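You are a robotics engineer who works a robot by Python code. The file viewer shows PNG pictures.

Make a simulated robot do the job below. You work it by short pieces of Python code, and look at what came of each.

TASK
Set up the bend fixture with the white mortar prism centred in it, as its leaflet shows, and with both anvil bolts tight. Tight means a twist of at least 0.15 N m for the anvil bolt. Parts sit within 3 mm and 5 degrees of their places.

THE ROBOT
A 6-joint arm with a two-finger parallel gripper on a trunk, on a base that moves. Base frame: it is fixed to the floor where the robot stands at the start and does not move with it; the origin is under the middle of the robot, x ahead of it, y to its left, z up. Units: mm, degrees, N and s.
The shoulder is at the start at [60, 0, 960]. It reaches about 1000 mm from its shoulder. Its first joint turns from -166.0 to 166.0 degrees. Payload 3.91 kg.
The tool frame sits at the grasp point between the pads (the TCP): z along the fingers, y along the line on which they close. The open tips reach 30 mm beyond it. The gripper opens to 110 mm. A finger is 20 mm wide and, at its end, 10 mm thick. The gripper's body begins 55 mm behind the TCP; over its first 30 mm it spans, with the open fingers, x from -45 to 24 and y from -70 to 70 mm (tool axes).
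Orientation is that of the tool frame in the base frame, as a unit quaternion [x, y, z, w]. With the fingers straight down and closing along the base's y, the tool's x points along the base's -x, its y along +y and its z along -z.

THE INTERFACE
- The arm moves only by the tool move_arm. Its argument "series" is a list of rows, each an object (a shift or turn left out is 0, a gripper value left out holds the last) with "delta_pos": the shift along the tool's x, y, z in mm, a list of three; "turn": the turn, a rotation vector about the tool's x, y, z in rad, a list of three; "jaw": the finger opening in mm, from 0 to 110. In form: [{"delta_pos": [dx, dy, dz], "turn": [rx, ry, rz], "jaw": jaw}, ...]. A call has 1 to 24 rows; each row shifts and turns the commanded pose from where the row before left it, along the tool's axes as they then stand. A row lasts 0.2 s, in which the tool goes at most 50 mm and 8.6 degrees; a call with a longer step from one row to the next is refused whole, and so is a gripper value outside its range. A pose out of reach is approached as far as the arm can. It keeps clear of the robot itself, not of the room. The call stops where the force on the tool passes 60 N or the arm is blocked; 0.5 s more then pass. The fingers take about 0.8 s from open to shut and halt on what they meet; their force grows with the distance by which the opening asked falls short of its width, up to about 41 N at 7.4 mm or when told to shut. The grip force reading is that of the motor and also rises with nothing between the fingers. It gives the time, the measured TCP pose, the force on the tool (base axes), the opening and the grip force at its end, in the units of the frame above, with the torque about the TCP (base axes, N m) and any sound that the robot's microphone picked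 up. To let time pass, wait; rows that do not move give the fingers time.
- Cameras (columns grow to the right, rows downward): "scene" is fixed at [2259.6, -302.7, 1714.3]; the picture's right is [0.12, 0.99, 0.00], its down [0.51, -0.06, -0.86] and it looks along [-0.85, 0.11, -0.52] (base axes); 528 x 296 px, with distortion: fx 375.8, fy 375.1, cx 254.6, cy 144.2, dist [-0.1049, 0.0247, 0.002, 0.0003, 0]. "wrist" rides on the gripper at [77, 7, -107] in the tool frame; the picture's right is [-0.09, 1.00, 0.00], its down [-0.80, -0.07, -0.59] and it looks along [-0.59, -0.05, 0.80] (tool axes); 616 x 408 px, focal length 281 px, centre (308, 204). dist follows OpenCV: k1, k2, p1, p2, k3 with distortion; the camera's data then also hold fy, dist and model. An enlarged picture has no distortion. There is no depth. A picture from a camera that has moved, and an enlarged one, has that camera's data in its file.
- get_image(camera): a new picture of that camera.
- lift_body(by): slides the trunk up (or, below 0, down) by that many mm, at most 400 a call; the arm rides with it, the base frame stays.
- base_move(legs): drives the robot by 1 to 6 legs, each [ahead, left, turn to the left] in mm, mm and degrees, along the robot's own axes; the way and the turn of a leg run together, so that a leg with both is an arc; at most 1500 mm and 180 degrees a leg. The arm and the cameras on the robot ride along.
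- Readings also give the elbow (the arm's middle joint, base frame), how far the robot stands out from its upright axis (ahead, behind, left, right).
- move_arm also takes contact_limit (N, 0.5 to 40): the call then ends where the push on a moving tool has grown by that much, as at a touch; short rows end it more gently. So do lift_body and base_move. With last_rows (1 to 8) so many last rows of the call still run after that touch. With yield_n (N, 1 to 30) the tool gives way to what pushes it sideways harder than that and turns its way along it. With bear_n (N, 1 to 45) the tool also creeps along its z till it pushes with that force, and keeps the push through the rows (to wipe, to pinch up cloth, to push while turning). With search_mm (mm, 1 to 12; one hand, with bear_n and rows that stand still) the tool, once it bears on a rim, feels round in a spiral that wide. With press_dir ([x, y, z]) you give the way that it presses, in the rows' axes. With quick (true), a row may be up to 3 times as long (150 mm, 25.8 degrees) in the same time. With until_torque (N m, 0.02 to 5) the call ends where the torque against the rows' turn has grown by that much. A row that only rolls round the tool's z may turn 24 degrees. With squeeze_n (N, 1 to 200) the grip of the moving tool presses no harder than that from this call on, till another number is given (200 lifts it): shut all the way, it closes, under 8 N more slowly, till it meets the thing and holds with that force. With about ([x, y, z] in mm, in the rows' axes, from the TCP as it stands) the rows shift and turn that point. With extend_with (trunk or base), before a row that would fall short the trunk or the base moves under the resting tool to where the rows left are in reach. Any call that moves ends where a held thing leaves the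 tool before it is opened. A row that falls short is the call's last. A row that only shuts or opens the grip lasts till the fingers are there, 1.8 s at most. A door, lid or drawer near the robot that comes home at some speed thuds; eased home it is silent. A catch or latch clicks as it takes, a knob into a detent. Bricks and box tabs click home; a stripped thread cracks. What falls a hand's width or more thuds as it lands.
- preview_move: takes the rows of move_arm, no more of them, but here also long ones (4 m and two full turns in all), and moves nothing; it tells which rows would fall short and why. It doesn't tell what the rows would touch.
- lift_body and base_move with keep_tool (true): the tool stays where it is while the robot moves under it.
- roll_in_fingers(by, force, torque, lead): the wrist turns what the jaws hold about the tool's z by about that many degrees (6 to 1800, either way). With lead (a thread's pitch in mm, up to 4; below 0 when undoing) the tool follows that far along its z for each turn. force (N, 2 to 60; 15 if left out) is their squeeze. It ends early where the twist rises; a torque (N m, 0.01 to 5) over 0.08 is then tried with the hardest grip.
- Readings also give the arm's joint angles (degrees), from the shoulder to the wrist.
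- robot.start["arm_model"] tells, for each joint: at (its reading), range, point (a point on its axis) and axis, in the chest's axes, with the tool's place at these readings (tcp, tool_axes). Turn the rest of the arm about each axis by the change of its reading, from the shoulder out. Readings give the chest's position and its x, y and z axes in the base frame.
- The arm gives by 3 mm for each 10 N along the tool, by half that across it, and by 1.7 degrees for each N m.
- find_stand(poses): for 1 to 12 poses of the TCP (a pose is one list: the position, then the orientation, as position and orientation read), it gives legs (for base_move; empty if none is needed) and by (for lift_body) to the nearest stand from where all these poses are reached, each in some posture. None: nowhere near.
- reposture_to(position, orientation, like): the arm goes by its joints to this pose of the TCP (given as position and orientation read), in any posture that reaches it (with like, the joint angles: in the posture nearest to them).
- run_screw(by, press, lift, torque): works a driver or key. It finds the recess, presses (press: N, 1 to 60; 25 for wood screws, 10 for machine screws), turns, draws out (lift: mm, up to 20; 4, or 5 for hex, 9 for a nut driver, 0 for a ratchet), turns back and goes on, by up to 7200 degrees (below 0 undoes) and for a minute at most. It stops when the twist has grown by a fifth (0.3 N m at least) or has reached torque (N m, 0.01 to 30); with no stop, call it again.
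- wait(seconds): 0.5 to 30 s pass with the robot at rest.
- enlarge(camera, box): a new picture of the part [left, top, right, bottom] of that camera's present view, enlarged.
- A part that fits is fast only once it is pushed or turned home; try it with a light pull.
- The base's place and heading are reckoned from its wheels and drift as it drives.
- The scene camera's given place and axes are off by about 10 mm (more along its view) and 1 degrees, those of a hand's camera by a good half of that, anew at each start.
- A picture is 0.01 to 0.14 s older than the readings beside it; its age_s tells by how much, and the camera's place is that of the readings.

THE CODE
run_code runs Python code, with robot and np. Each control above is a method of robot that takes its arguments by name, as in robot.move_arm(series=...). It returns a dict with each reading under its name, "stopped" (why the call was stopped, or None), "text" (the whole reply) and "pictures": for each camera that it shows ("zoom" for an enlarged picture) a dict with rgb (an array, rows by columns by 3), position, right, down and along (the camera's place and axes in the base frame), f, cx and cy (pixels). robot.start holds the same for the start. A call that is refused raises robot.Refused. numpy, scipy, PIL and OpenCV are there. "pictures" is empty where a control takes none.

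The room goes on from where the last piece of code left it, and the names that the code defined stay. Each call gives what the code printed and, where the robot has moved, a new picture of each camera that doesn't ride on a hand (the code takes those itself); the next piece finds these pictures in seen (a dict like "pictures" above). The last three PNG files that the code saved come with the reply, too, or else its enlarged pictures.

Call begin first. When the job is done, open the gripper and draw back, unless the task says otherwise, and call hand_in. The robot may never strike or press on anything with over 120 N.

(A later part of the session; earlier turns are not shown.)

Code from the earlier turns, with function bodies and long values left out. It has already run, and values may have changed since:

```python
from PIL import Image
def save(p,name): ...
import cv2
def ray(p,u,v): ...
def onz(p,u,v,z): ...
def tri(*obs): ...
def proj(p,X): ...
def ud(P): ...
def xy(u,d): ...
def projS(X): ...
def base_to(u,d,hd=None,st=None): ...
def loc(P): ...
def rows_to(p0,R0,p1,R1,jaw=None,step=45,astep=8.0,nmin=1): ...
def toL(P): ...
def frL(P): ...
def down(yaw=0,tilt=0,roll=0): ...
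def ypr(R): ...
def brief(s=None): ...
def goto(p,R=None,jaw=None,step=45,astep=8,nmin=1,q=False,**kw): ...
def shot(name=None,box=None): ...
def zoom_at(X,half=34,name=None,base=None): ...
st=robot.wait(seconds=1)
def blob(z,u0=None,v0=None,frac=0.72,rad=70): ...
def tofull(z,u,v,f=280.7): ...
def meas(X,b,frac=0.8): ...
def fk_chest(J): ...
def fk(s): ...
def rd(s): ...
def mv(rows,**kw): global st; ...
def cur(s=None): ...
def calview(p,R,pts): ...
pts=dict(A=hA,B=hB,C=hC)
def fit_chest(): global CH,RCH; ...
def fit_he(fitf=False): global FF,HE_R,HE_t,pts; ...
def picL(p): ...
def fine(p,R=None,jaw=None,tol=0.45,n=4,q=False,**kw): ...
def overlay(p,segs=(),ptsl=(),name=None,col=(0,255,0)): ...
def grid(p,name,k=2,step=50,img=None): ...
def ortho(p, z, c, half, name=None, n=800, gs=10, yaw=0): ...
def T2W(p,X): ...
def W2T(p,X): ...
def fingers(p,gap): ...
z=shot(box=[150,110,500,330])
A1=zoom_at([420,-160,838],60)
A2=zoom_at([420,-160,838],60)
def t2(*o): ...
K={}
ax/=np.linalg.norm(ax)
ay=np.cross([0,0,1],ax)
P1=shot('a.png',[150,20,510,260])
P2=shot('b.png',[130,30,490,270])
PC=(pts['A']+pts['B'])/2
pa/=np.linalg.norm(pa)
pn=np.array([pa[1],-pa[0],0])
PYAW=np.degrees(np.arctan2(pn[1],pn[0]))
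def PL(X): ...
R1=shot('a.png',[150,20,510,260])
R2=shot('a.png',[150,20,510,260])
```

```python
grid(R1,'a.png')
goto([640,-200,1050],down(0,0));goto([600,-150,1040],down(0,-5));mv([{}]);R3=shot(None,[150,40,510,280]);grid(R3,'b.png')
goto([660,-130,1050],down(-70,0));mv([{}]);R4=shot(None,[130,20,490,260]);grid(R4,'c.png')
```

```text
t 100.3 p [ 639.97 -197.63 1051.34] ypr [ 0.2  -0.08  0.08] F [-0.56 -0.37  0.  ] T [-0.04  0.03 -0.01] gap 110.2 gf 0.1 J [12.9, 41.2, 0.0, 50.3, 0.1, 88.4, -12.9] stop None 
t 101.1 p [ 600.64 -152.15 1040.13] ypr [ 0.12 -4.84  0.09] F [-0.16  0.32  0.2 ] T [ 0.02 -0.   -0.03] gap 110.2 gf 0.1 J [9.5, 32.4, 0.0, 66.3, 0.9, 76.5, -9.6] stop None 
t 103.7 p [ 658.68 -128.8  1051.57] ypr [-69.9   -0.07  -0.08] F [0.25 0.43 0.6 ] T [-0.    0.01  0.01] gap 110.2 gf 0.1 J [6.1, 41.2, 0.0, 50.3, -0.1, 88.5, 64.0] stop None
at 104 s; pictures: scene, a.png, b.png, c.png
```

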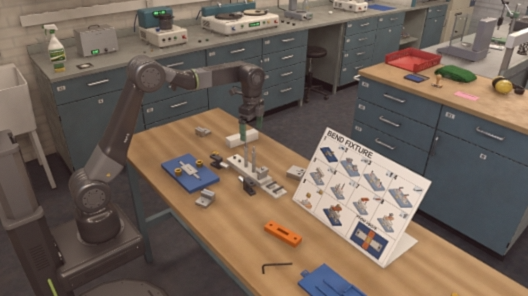

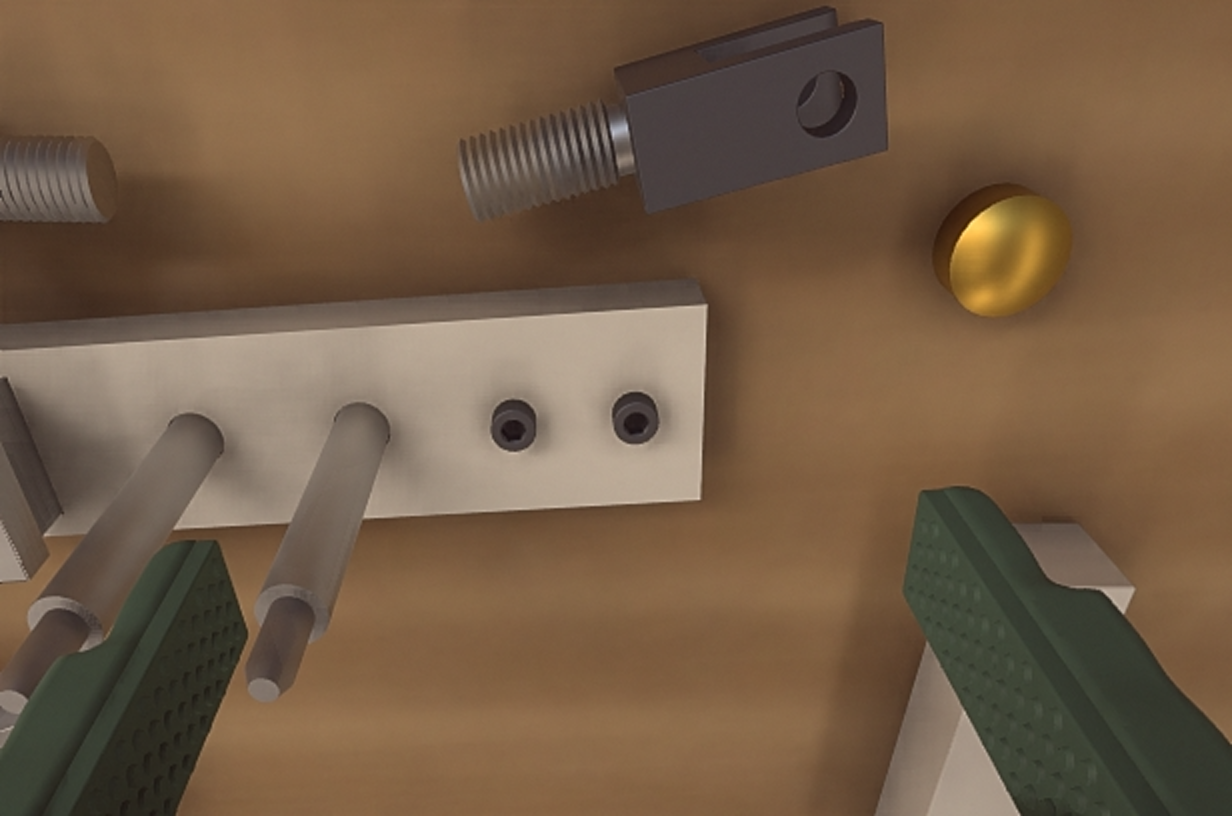

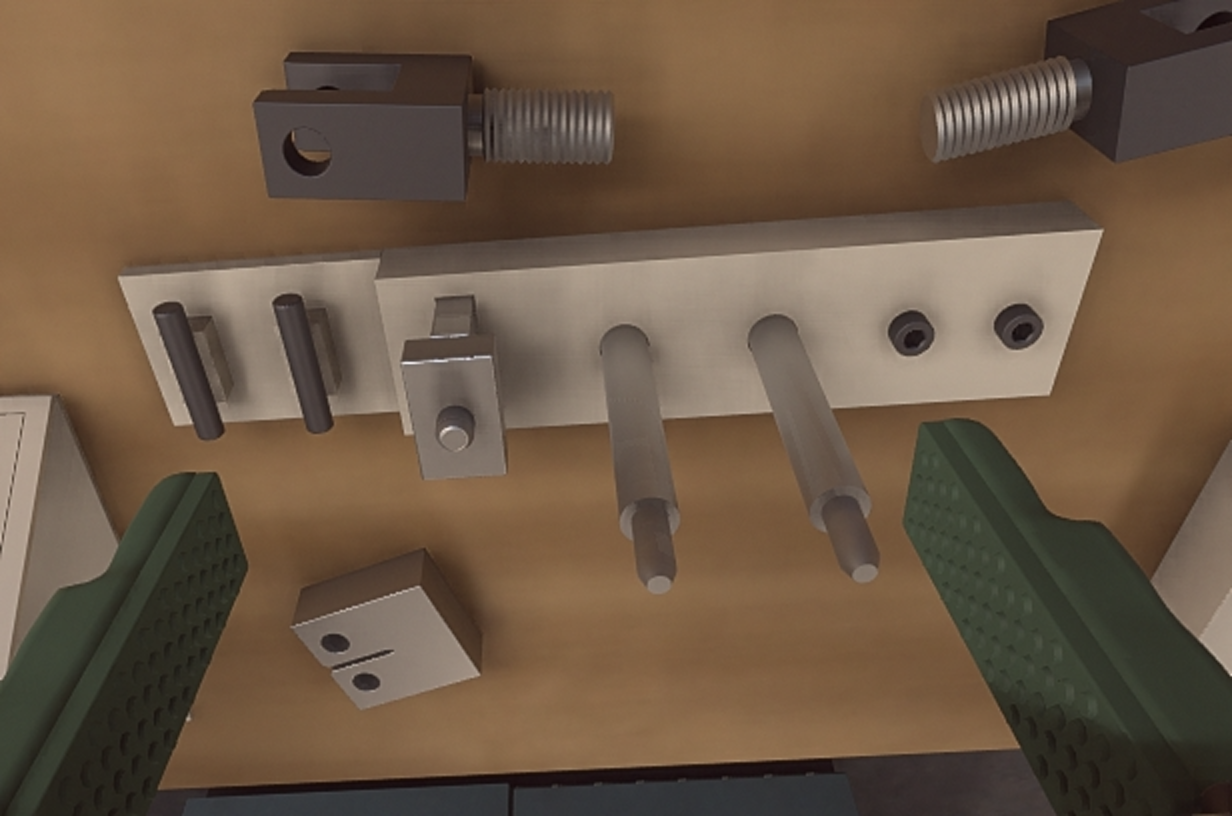

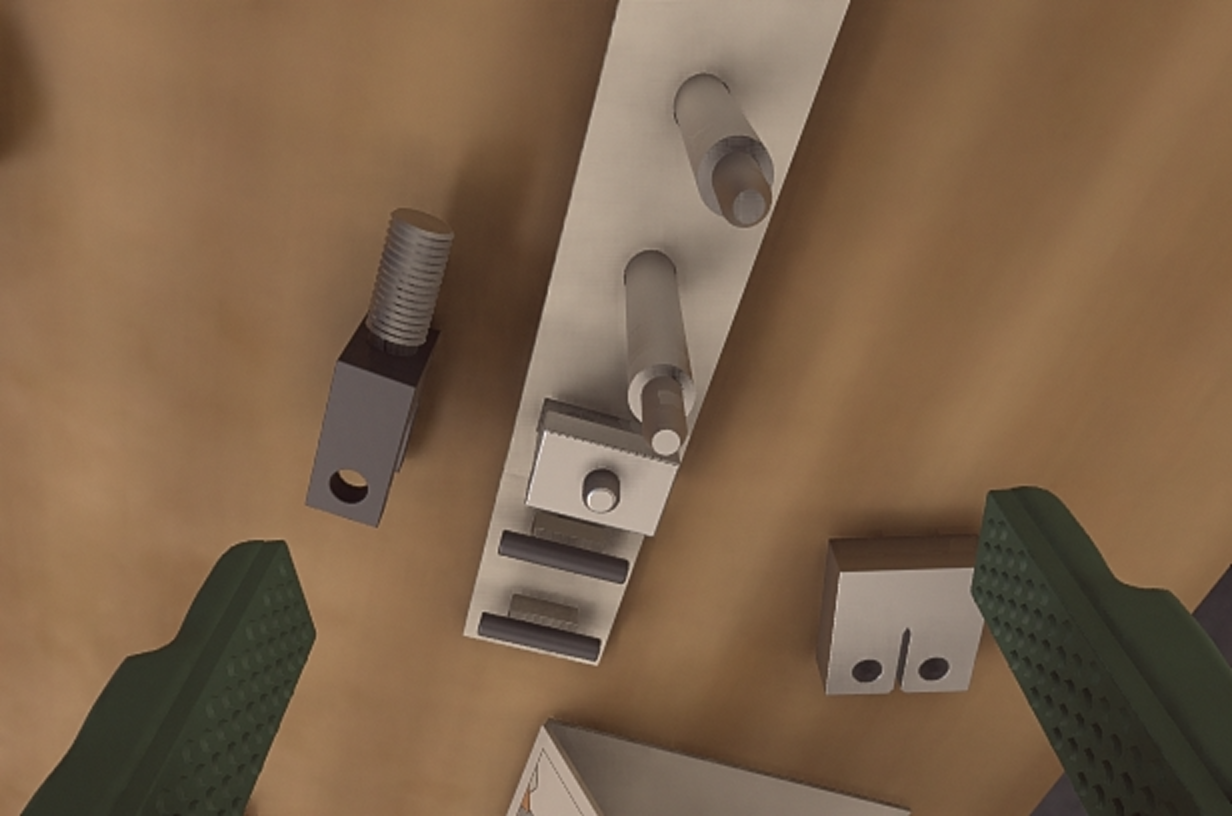

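```python
for n,o in dict(
 post1top=[(R1,264,689),(R3,865,573),(R4,748,207)],
 post2top=[(R1,11,701),(R3,658,584),(R4,666,441)],
 post1sh=[(R1,292,614),(R3,841,511),(R4,736,177),(R2,1177,523)],
 post2sh=[(R3,649,518),(R4,661,397)],
 post1b=[(R1,362,428),(R3,773,339),(R4,702,103),(R2,991,351)],
 post2b=[(R1,195,438),(R3,625,346),(R4,650,275),(R2,806,364)],
 bolt1=[(R1,636,423),(R3,1020,330)],
 bolt2=[(R1,513,430),(R3,912,337),(R2,1176,345)],
 pin=[(R2,616,455),(R3,455,436),(R4,601,499)],
 pl1=[(R2,552,359),(R3,402,364),(R4,526,502)],
 pl2=[(R2,670,349),(R3,494,356),(R4,540,431)],
 pl3=[(R2,565,519),(R3,423,479),(R4,654,535)],
 pl4=[(R2,670,512),(R3,507,473),(R4,678,464)],
 rk1=[(R1,707,304),(R3,1103,229)],rk2=[(R1,701,499),(R3,1050,394)],rk1b=[(R1,697,279),(R3,1070,200)],
 rk3=[(R2,186,281),(R3,119,276),(R4,464,635)],rk4=[(R2,241,473),(R3,174,425),(R4,598,664)],
 r1a=[(R2,395,303),(R3,287,302),(R4,502,542)],r1b=[(R2,422,467),(R3,319,426),(R4,625,573)],
 r2a=[(R2,246,314),(R3,167,309),(R4,482,624)],r2b=[(R2,288,477),(R3,210,433),(R4,597,649)],
 leafc=[(R2,98,437),(R3,52,396),(R4,545,725)],
 ).items():
    X,e=t2(*o);K[n]=X;print(n,X,e)
print('cap',onz(R1,1010/2,255/2,838))
goto([660,60,1030],down(0,0));goto([700,140,970],down(0,-5));mv([{}]);Q1=shot();grid(Q1,'a.png')
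goto([690,280,960],down(0,0));mv([{}]);Q2=shot();grid(Q2,'b.png')
```

```text
post1top [668.81 -82.38 963.71] [0.12, 0.05, 0.1]
post2top [ 668.16 -132.64  963.7 ] [0.23, 0.09, 0.3]
post1sh [668.72 -82.14 939.23] [0.21, 0.28, 0.14, 0.2]
post2sh [ 668.1  -132.8   938.13] [0.27, 0.27]
post1b [669.01 -82.11 845.04] [0.44, 0.49, 0.96, 0.72]
post2b [ 668.25 -132.21  844.8 ] [0.32, 0.21, 0.54, 0.74]
bolt1 [670.83  -2.03 849.47] [0.23, 0.23]
bolt2 [669.31 -37.53 851.83] [0.2, 0.72, 0.54]
pin [ 667.41 -187.51  893.4 ] [0.14, 0.3, 0.17]
pl1 [ 646.11 -200.66  884.27] [0.36, 0.39, 0.65]
pl2 [ 644.73 -173.45  887.17] [0.67, 0.49, 0.36]
pl3 [ 689.19 -201.29  883.94] [0.17, 0.2, 0.21]
pl4 [ 688.8  -173.98  884.74] [0.42, 0.24, 0.2]
rk1 [640.35  18.28 843.76] [0.02, 0.02]
rk2 [700.41  17.77 843.76] [0.08, 0.08]
rk1b [640.95  18.69 818.55] [0.15, 0.15]
rk3 [ 636.39 -302.35  827.88] [0.22, 0.34, 0.21]
rk4 [ 696.62 -303.81  826.88] [0.33, 0.31, 0.46]
r1a [ 642.55 -242.28  844.32] [0.12, 0.26, 0.26]
r1b [ 691.41 -243.35  843.77] [0.14, 0.07, 0.07]
r2a [ 642.32 -282.99  843.28] [0.21, 0.18, 0.09]
r2b [ 691.13 -283.68  843.12] [0.33, 0.31, 0.59]
leafc [ 681.95 -346.49  824.58] [0.43, 0.2, 0.54]
cap [635.49 100.21 838.  ]
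t 106.9 p [ 659.59   57.31 1029.82] ypr [-0.4  -0.25  0.07] F [ 0.22  0.57 -0.9 ] T [-0.03 -0.02  0.01] gap 110.2 gf 0.1 J [-11.7, 40.3, 0.0, 55.3, 0.0, 84.1, 12.3] stop None 
t 108.0 p [699.75 140.11 969.29] ypr [ 0.05 -4.63 -0.05] F [-1.09 -0.29  0.  ] T [-0.    0.01 -0.04] gap 110.2 gf 0.0 J [-18.6, 47.9, 0.0, 52.3, -1.6, 75.4, 19.1] stop None 
t 109.6 p [686.34 281.48 956.99] ypr [ 0.12 -0.06 -0.17] F [ 0.24  0.21 -0.3 ] T [ 0.   -0.01 -0.01] gap 110.2 gf 0.0 J [-29.8, 55.5, 0.0, 39.7, -0.2, 84.8, 29.9] stop None
at 110 s; pictures: scene, a.png, b.png
```

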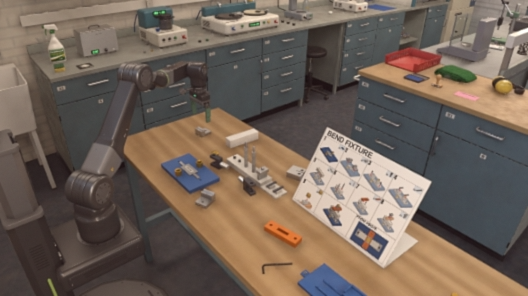

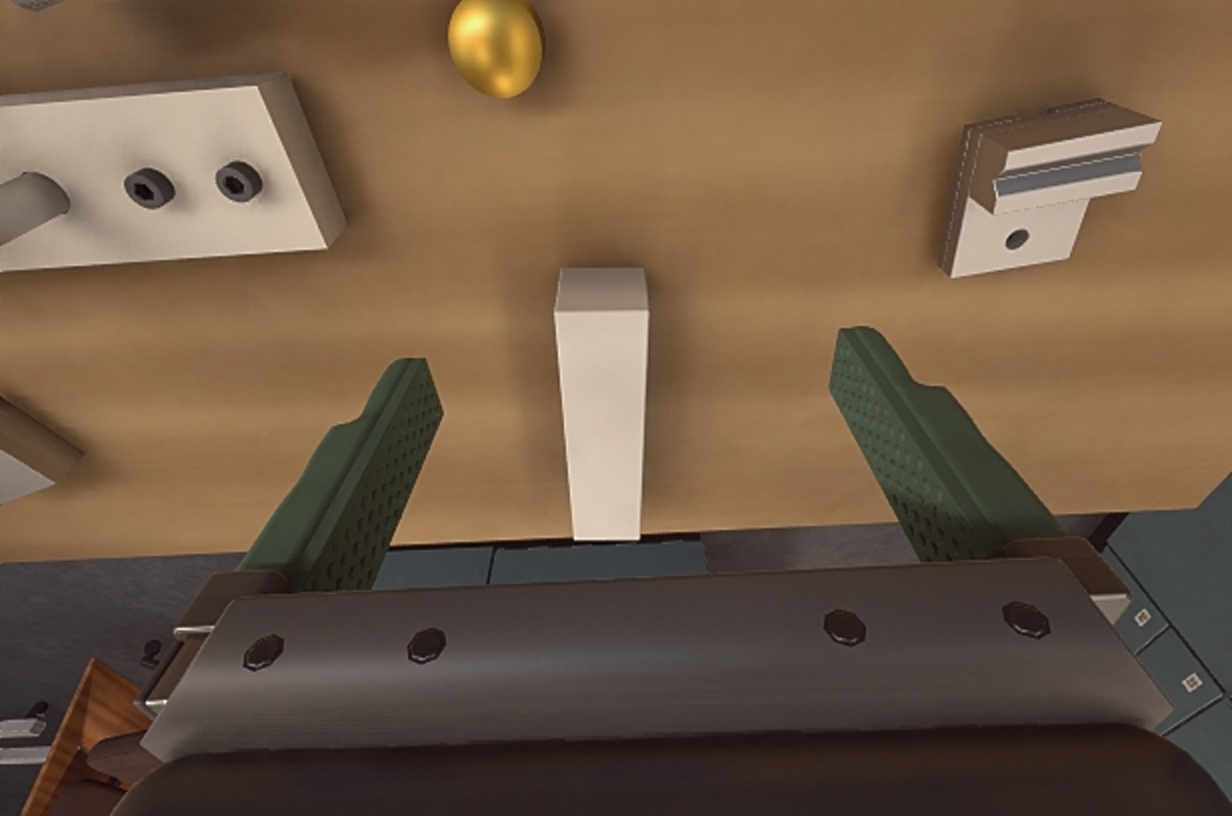

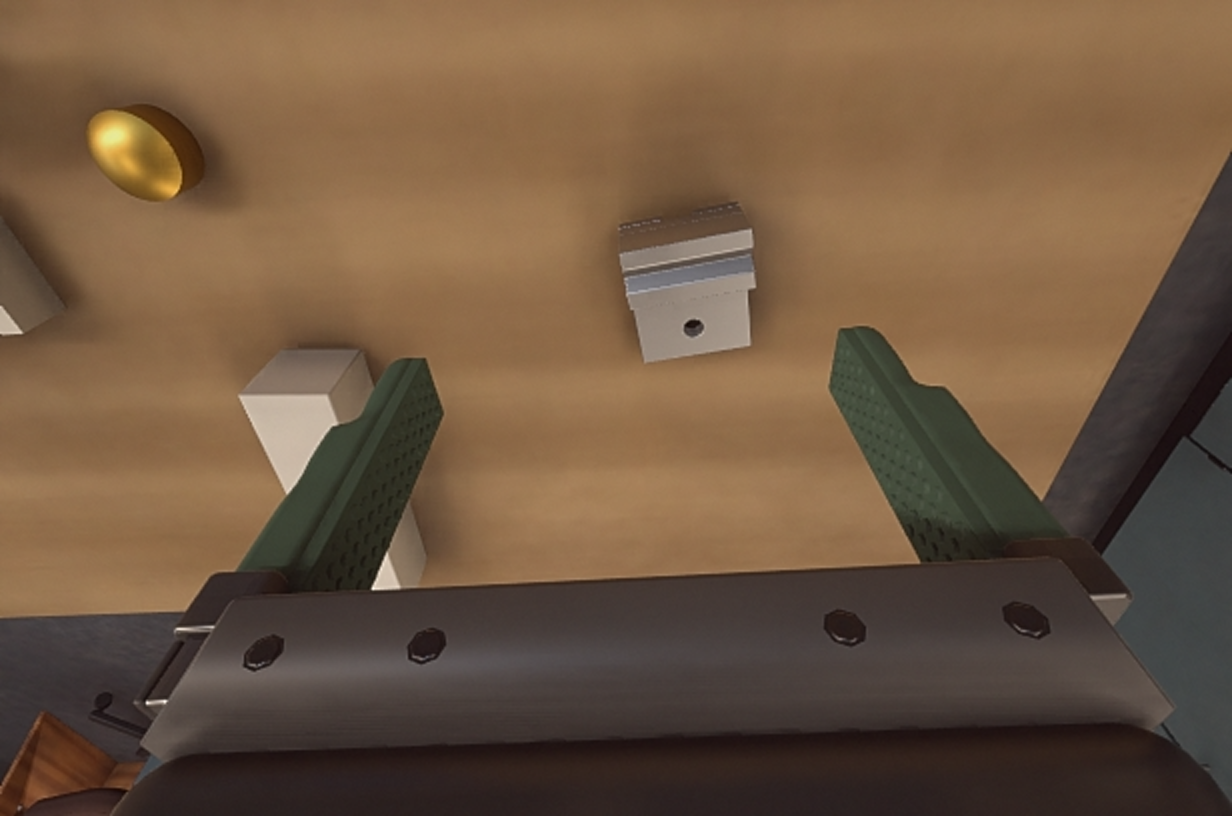

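```python
for n,o in dict(
 pr1=[(Q1,555,311),(Q2,240,395)],pr2=[(Q1,649,310),(Q2,328,393)],pr1b=[(Q1,561,267),(Q2,283,349)],pr2b=[(Q1,644,267),(Q2,361,349)],
 a_h=[(Q1,1017,239),(Q2,693,327)],a_f1=[(Q1,951,277),(Q2,645,362)],a_f2=[(Q1,1069,259),(Q2,750,345)],a_t1=[(Q1,1008,151),(Q2,620,254)],a_t2=[(Q1,1161,121),(Q2,752,228)],
 cap=[(Q1,497,48),(Q2,135,155),(R1,1011,256)]).items():
    X,e=t2(*o);K[n]=X;print(n,X,e)
print(onz(Q1,574/2,540/2,862),onz(Q1,639/2,539/2,862))
goto([600,200,1040],down(0,0));goto([480,-150,1060],down(0,0));goto([440,-380,1040],down(-30,0));mv([{}]);O1=shot();grid(O1,'a.png')
goto([420,-480,1040],down(0,-10));mv([{}]);O2=shot();grid(O2,'b.png')
```

```text
pr1 [727.14 109.49 862.91] [0.26, 0.26]
pr2 [729.   148.44 863.75] [0.17, 0.17]
pr1b [727.02 109.29 824.02] [0.28, 0.28]
pr2b [729.56 147.98 825.12] [0.11, 0.11]
a_h [723.21 307.19 838.  ] [0.12, 0.12]
a_f1 [739.83 284.96 837.48] [0.13, 0.13]
a_f2 [734.12 332.85 838.74] [0.24, 0.24]
a_t1 [679.67 277.97 856.83] [0.12, 0.12]
a_t2 [673.85 326.66 856.8 ] [0.03, 0.03]
cap [635.79 100.82 837.72] [0.97, 0.82, 0.3]
[886.9   96.42 862.  ] [889.38 135.66 862.  ]
t 111.2 p [ 599.01  199.14 1040.67] ypr [ 0.12 -0.05 -0.18] F [-0.41 -0.11 -0.7 ] T [-0.01 -0.01 -0.04] gap 110.2 gf 0.1 J [-27.0, 36.4, 0.0, 60.0, -0.2, 83.6, 27.1] stop None 
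t 114.1 p [ 486.52 -149.06 1056.68] ypr [ 0.14 -0.02 -0.2 ] F [-0.07 -0.31  0.  ] T [-0.02  0.01 -0.03] gap 110.2 gf 0.0 J [11.0, 19.8, 0.0, 81.5, -0.2, 78.6, -10.9] stop None 
t 115.9 p [ 438.08 -377.99 1042.98] ypr [-30.12   0.42   0.15] F [-0.04  0.14 -0.3 ] T [ 0.03 -0.02  0.04] gap 110.2 gf 0.0 J [38.4, 31.2, 0.0, 67.7, 0.1, 81.5, -8.1] stop None 
t 118.3 p [ 420.93 -479.59 1035.97] ypr [ 0.19 -9.91  0.07] F [ 0.26 -0.73 -0.3 ] T [ 0.02 -0.01  0.  ] gap 110.2 gf 0.0 J [49.9, 37.2, 0.0, 58.5, 7.8, 78.0, -51.1] stop None
at 119 s; pictures: scene, a.png, b.png
```

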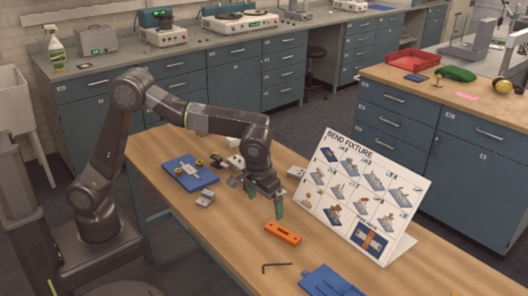

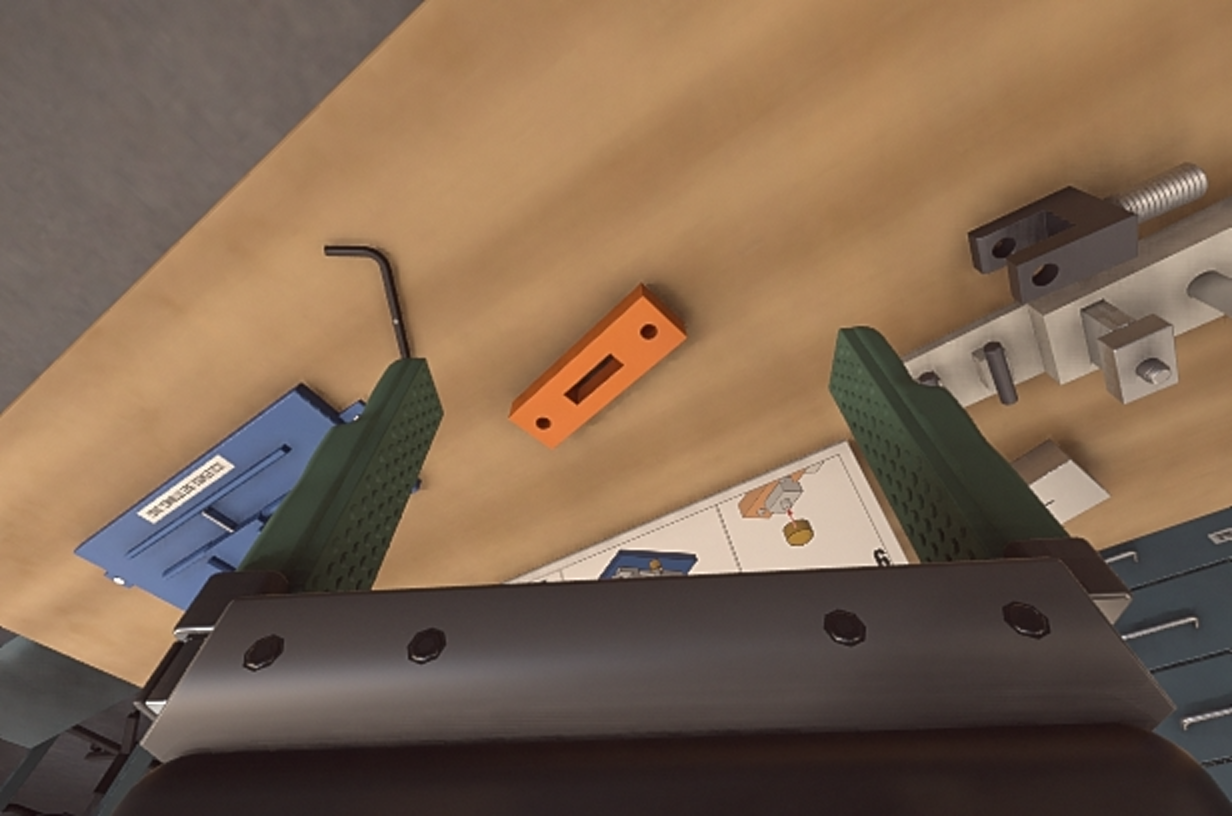

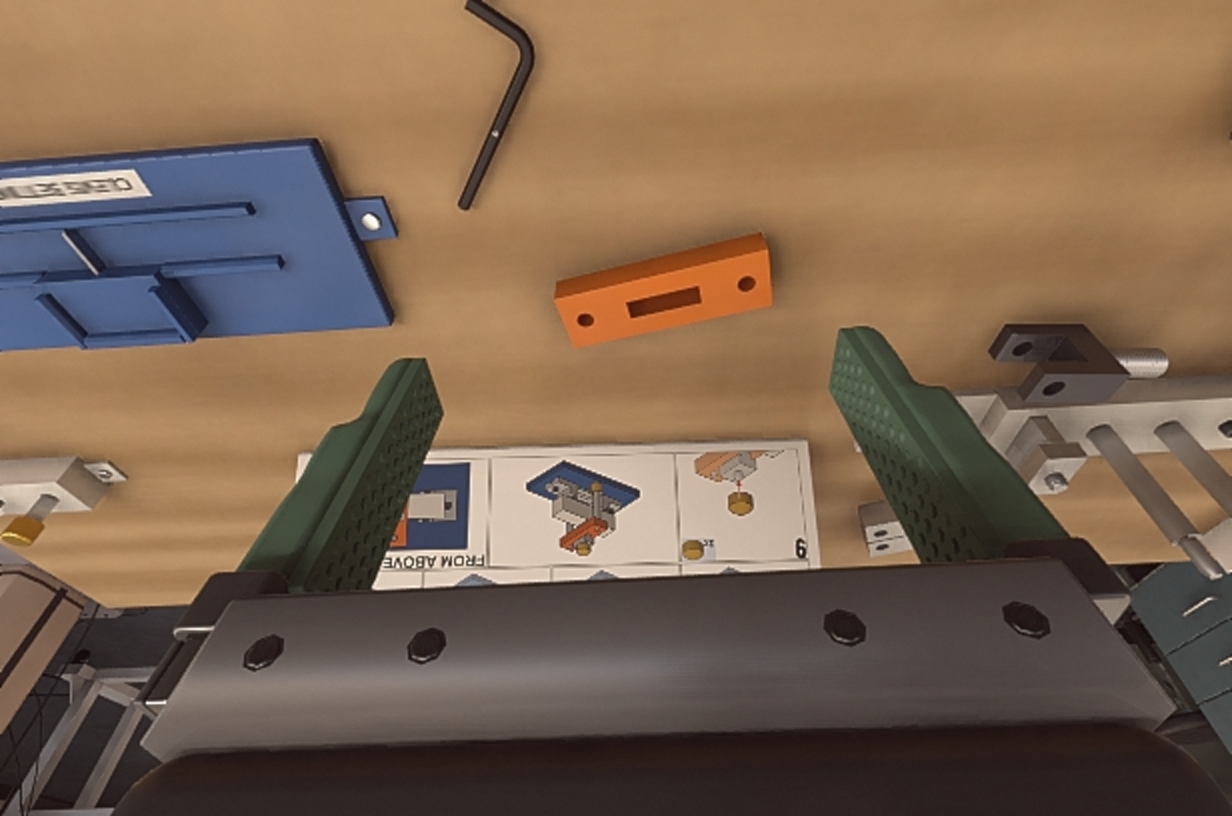

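```python
for n,o in dict(oh1=[(O1,649,330),(O2,746,283)],oh2=[(O1,543,423),(O2,585,320)],oc1=[(O1,686,336),(O2,773,305)],oc2=[(O1,553,447),(O2,576,348)],oc3=[(O1,509,418),(O2,556,298)],oc4=[(O1,642,296),(O2,767,251)],oc4b=[(O1,644,283),(O2,763,233)],k1=[(O1,326,250),(O2,468,4)],kd=[(O1,395,321),(O2,495,133)]).items():
    X,e=t2(*o);K[n]=X;print(n,X,e)
goto([470,-520,1040],down(0,-42));mv([{}]);b=shot()
def rot180(p,name,k=2):
    Image.fromarray(cv2.resize(p['rgb'][::-1,::-1].copy(),None,fx=k,fy=k,interpolation=cv2.INTER_CUBIC)).save(name)
rot180(b,'a.png')
```

```text
oh1 [ 513.66 -411.41  840.14] [0.88, 0.88]
oh2 [ 531.08 -509.89  842.2 ] [0.69, 0.69]
oc1 [ 528.81 -394.29  843.17] [0.95, 0.95]
oc2 [ 552.48 -518.24  842.17] [1.24, 1.24]
oc3 [ 513.57 -525.48  842.65] [0.1, 0.1]
oc4 [ 491.4  -401.94  842.66] [1.05, 1.05]
oc4b [ 492.53 -400.46  822.25] [0.36, 0.36]
k1 [ 367.42 -541.67  826.74] [1.39, 1.39]
kd [ 421.5  -542.55  828.42] [0.66, 0.66]
t 120.1 p [ 467.96 -519.3  1042.18] ypr [  0.03 -42.28   0.07] F [ 0.21 -0.24 -0.3 ] T [-0.02  0.02 -0.03] gap 110.2 gf 0.2 J [58.1, 39.1, 0.0, 57.3, 39.4, 64.1, -69.5] stop None
at 120 s; pictures: scene, a.png
```

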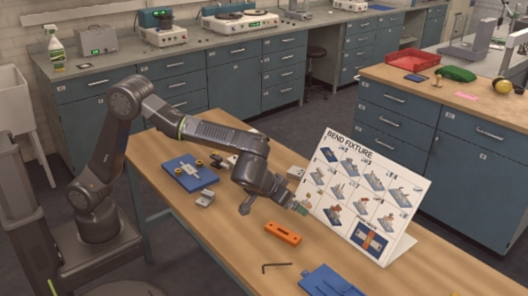

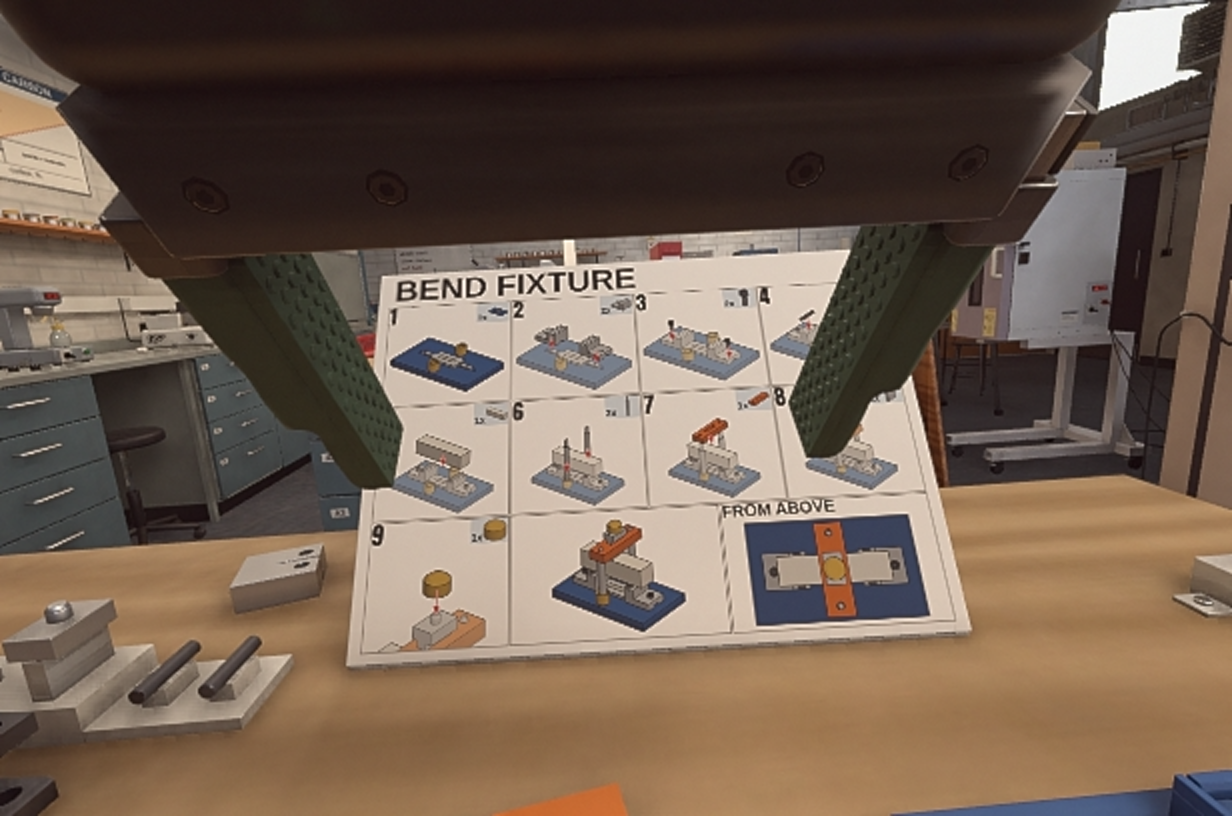

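```python
def zb(l,t,r,bm,name):
    z=shot(None,[616-r/2,408-bm/2,616-l/2,408-t/2]);rot180(z,name)
zb(520,490,960,650,'a.png');zb(490,280,790,400,'b.png');zb(380,390,790,510,'c.png')
```

```text
at 120 s; pictures: a.png, b.png, c.png
```

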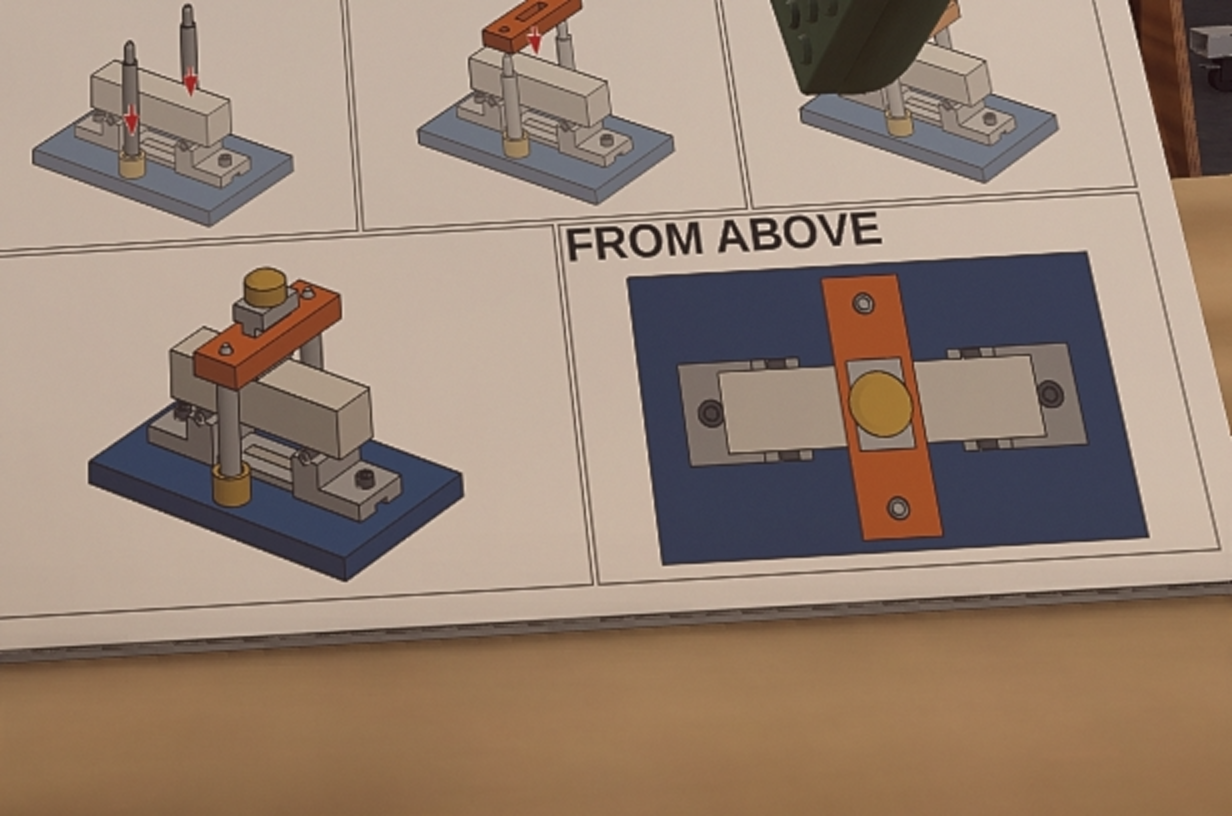

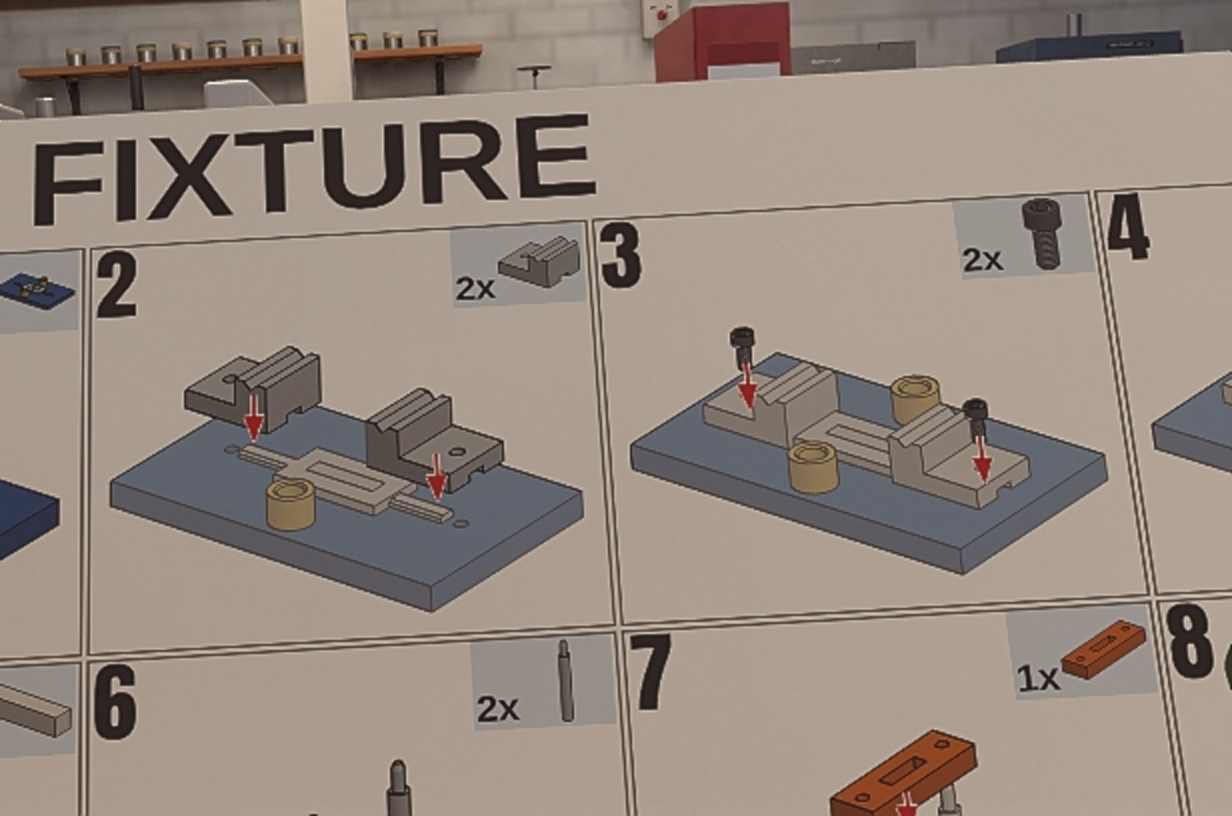

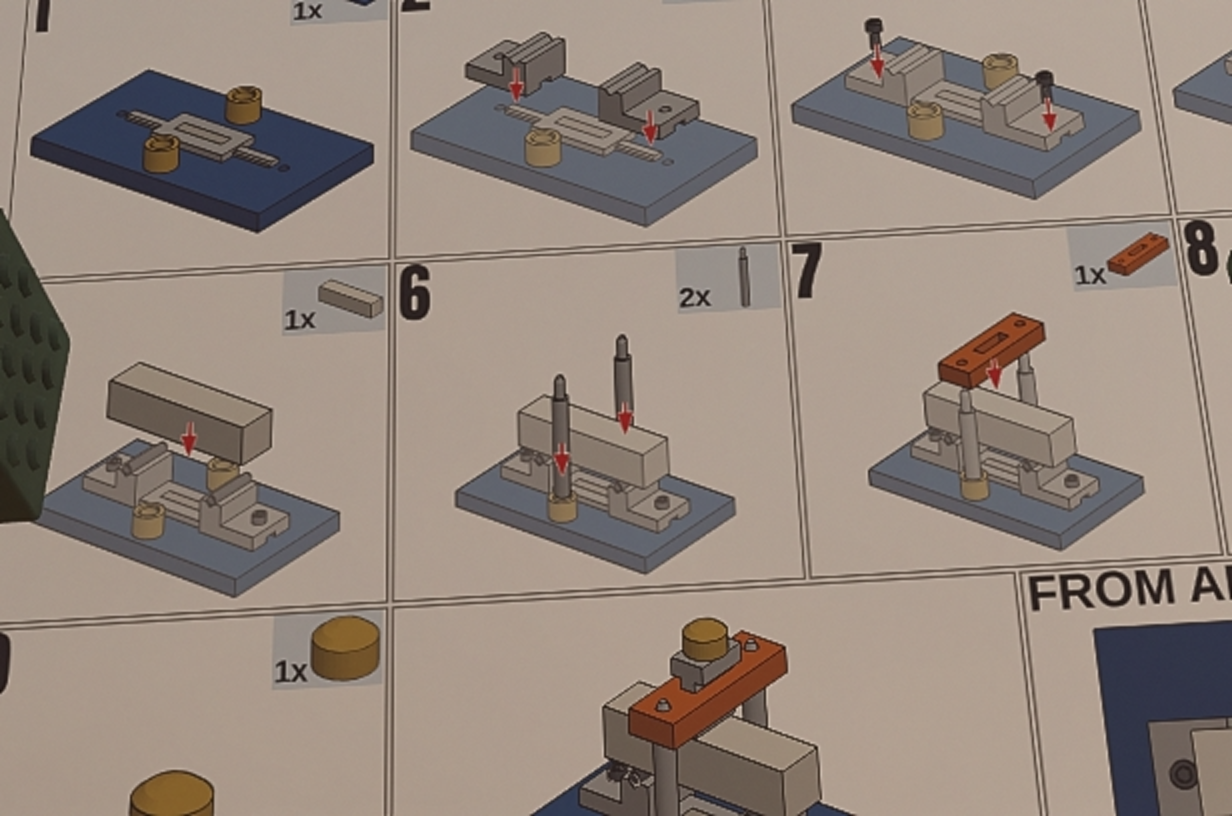

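```python
def uv(a): return np.array([np.cos(np.radians(a)),np.sin(np.radians(a)),0.])
TZ=822.0
goto([420,-400,1040],down(0,0));goto([430,-150,980],down(20.7,0),jaw=0)
mv([{},{},{}]);z=shot(None,[240,120,380,260]);grid(z,'a.png',img=overlay(z,fingers(z,0)));brief()
g=K['h']+28*uv(20.7)
goto([g[0],g[1],905],down(20.7),jaw=72);fine([g[0],g[1],895],down(20.7))
z=shot(None,[160,70,460,270]);grid(z,'b.png',img=overlay(z,fingers(z,72),[K[n] for n in ('f-','f+','t-','t+','h')]))
```

```text
t 122.2 p [ 421.39 -402.09 1040.64] ypr [-0.33 -0.09  0.16] F [-0.15 -0.26 -0.2 ] T [0.01 0.01 0.  ] gap 110.2 gf 0.1 J [41.6, 31.9, 0.0, 67.0, 0.2, 81.1, -41.1] stop None 
t 124.5 p [ 425.92 -148.34  978.23] ypr [20.9   0.29  0.19] F [0.04 0.67 0.4 ] T [-0.03  0.02  0.  ] gap 0.0 gf 27.7 J [12.7, 17.7, 0.0, 98.0, 0.0, 64.6, -33.4] stop None 
t 125.2 p [ 425.92 -148.34  978.23] ypr [20.9   0.29  0.19] F [0.01 0.6  0.04] T [0.02 0.03 0.01] gap 0.0 gf 28.2 J [12.7, 17.7, 0.0, 98.0, 0.0, 64.6, -33.4] stop None 
t 126.2 p [ 434.75 -144.81  904.81] ypr [20.88 -0.3  -0.01] F [ 0.01 -0.58 -0.1 ] T [-0.03 -0.04  0.  ] gap 72.1 gf 0.1 J [12.0, 25.1, 0.0, 102.7, 0.2, 51.9, -32.8] stop None 
t 128.7 p [ 431.9  -146.02  894.86] ypr [20.41 -0.01  0.27] F [-0.04  0.14  0.9 ] T [-0.   -0.04 -0.03] gap 72.1 gf 0.0 J [12.3, 26.1, 0.0, 103.4, 0.3, 50.6, -32.7] stop None
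at 129 s; pictures: scene, a.png, b.png
```

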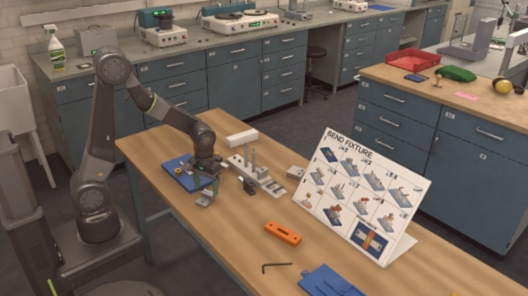

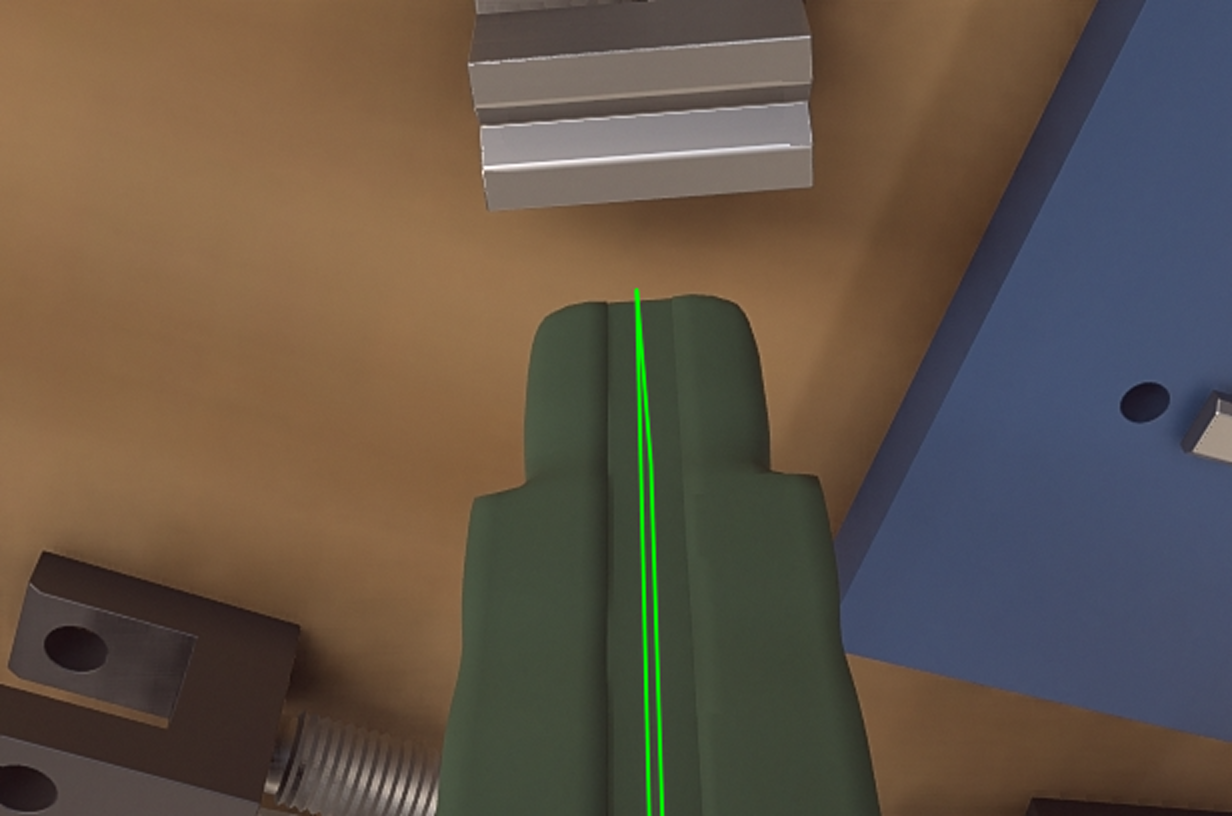

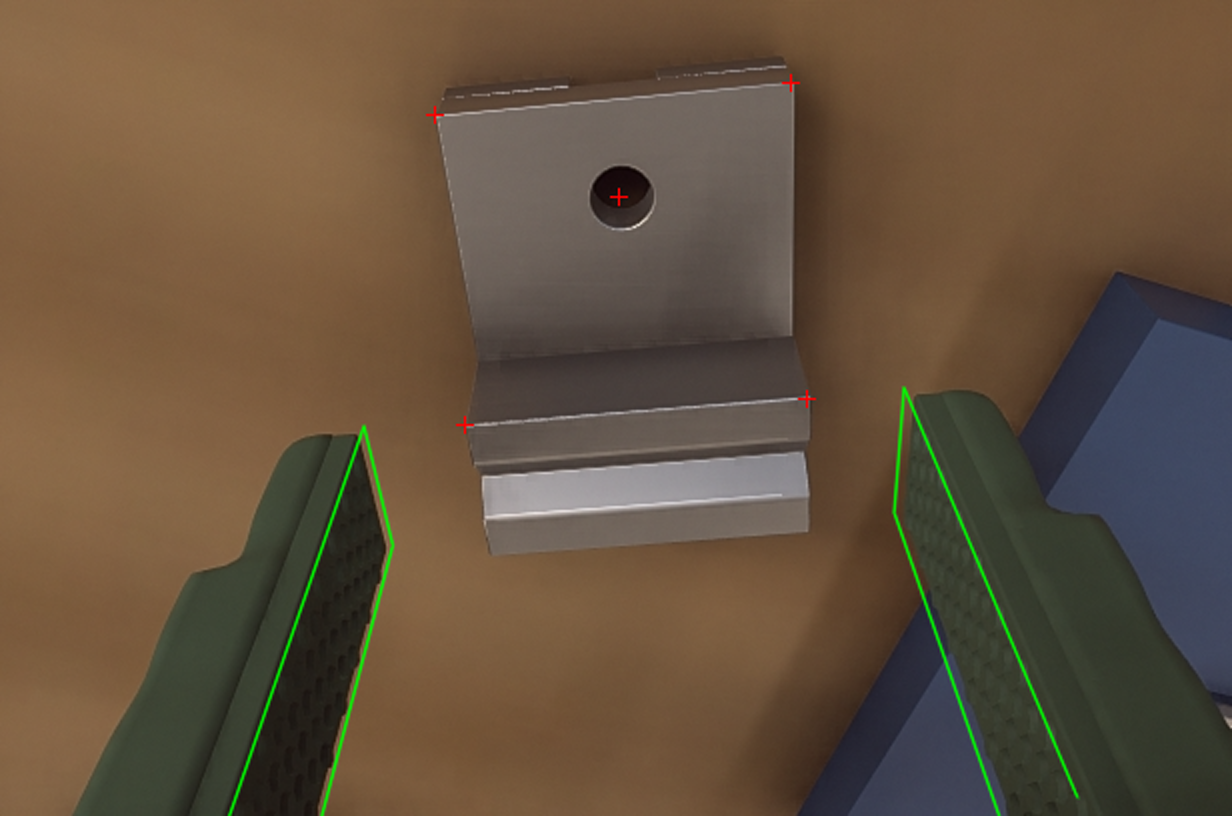

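```python
def grip(jaw,**kw):
    mv([{'jaw':float(jaw)},{},{}],**kw);brief()
def vz(z,**kw):
    p,R=cur();return goto([p[0],p[1],z],R,**kw)
goto([g[0],g[1],858],down(20.7),contact_limit=8,step=10);fine([g[0],g[1],857],down(20.7))
grip(0,squeeze_n=200)
vz(905,step=20);mv([{},{},{}]);brief()
G1=shot(None,[190,70,430,230]);grid(G1,'a.png')
```

```text
t 130.6 p [ 431.08 -147.39  857.03] ypr [20.9  -0.13 -0.09] F [ 0.2   0.35 -0.3 ] T [ 0.02 -0.   -0.02] gap 72.1 gf 0.1 J [12.4, 30.4, 0.0, 105.6, 0.0, 43.8, -33.1] stop None 
t 132.5 p [ 430.86 -145.7   856.95] ypr [20.43 -0.    0.08] F [0.2  0.35 0.6 ] T [ 0.01  0.   -0.02] gap 72.1 gf 0.1 J [12.2, 30.4, 0.0, 105.6, 0.1, 44.0, -32.5] stop None 
t 133.9 p [ 431.33 -145.54  857.24] ypr [20.36 -0.04  0.14] F [-0.65  0.17  0.68] T [ 0.   -0.01 -0.03] gap 50.1 gf 40.9 J [12.2, 30.4, 0.0, 105.5, 0.2, 44.1, -32.5] stop None 
t 135.2 p [ 431.8  -145.58  905.29] ypr [20.28 -0.05  0.16] F [-0.87 -0.3   0.  ] T [-0.02 -0.03 -0.02] gap 0.0 gf 31.5 J [12.2, 24.9, 0.0, 102.9, 0.2, 52.2, -32.4] stop None 
STOPPED: stopped in row 2: the held thing left the tool; the commanded pose is now the measured one
t 135.9 p [ 431.8  -145.58  905.29] ypr [20.28 -0.05  0.16] F [ 0.07  0.13 -0.24] T [-0.    0.01 -0.01] gap 0.0 gf 32.2 J [12.2, 24.9, 0.0, 102.9, 0.2, 52.2, -32.4] stop stopped in row 2: the held thing left the tool; the commanded pose is now the measured one
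at 136 s; pictures: scene, a.png
```

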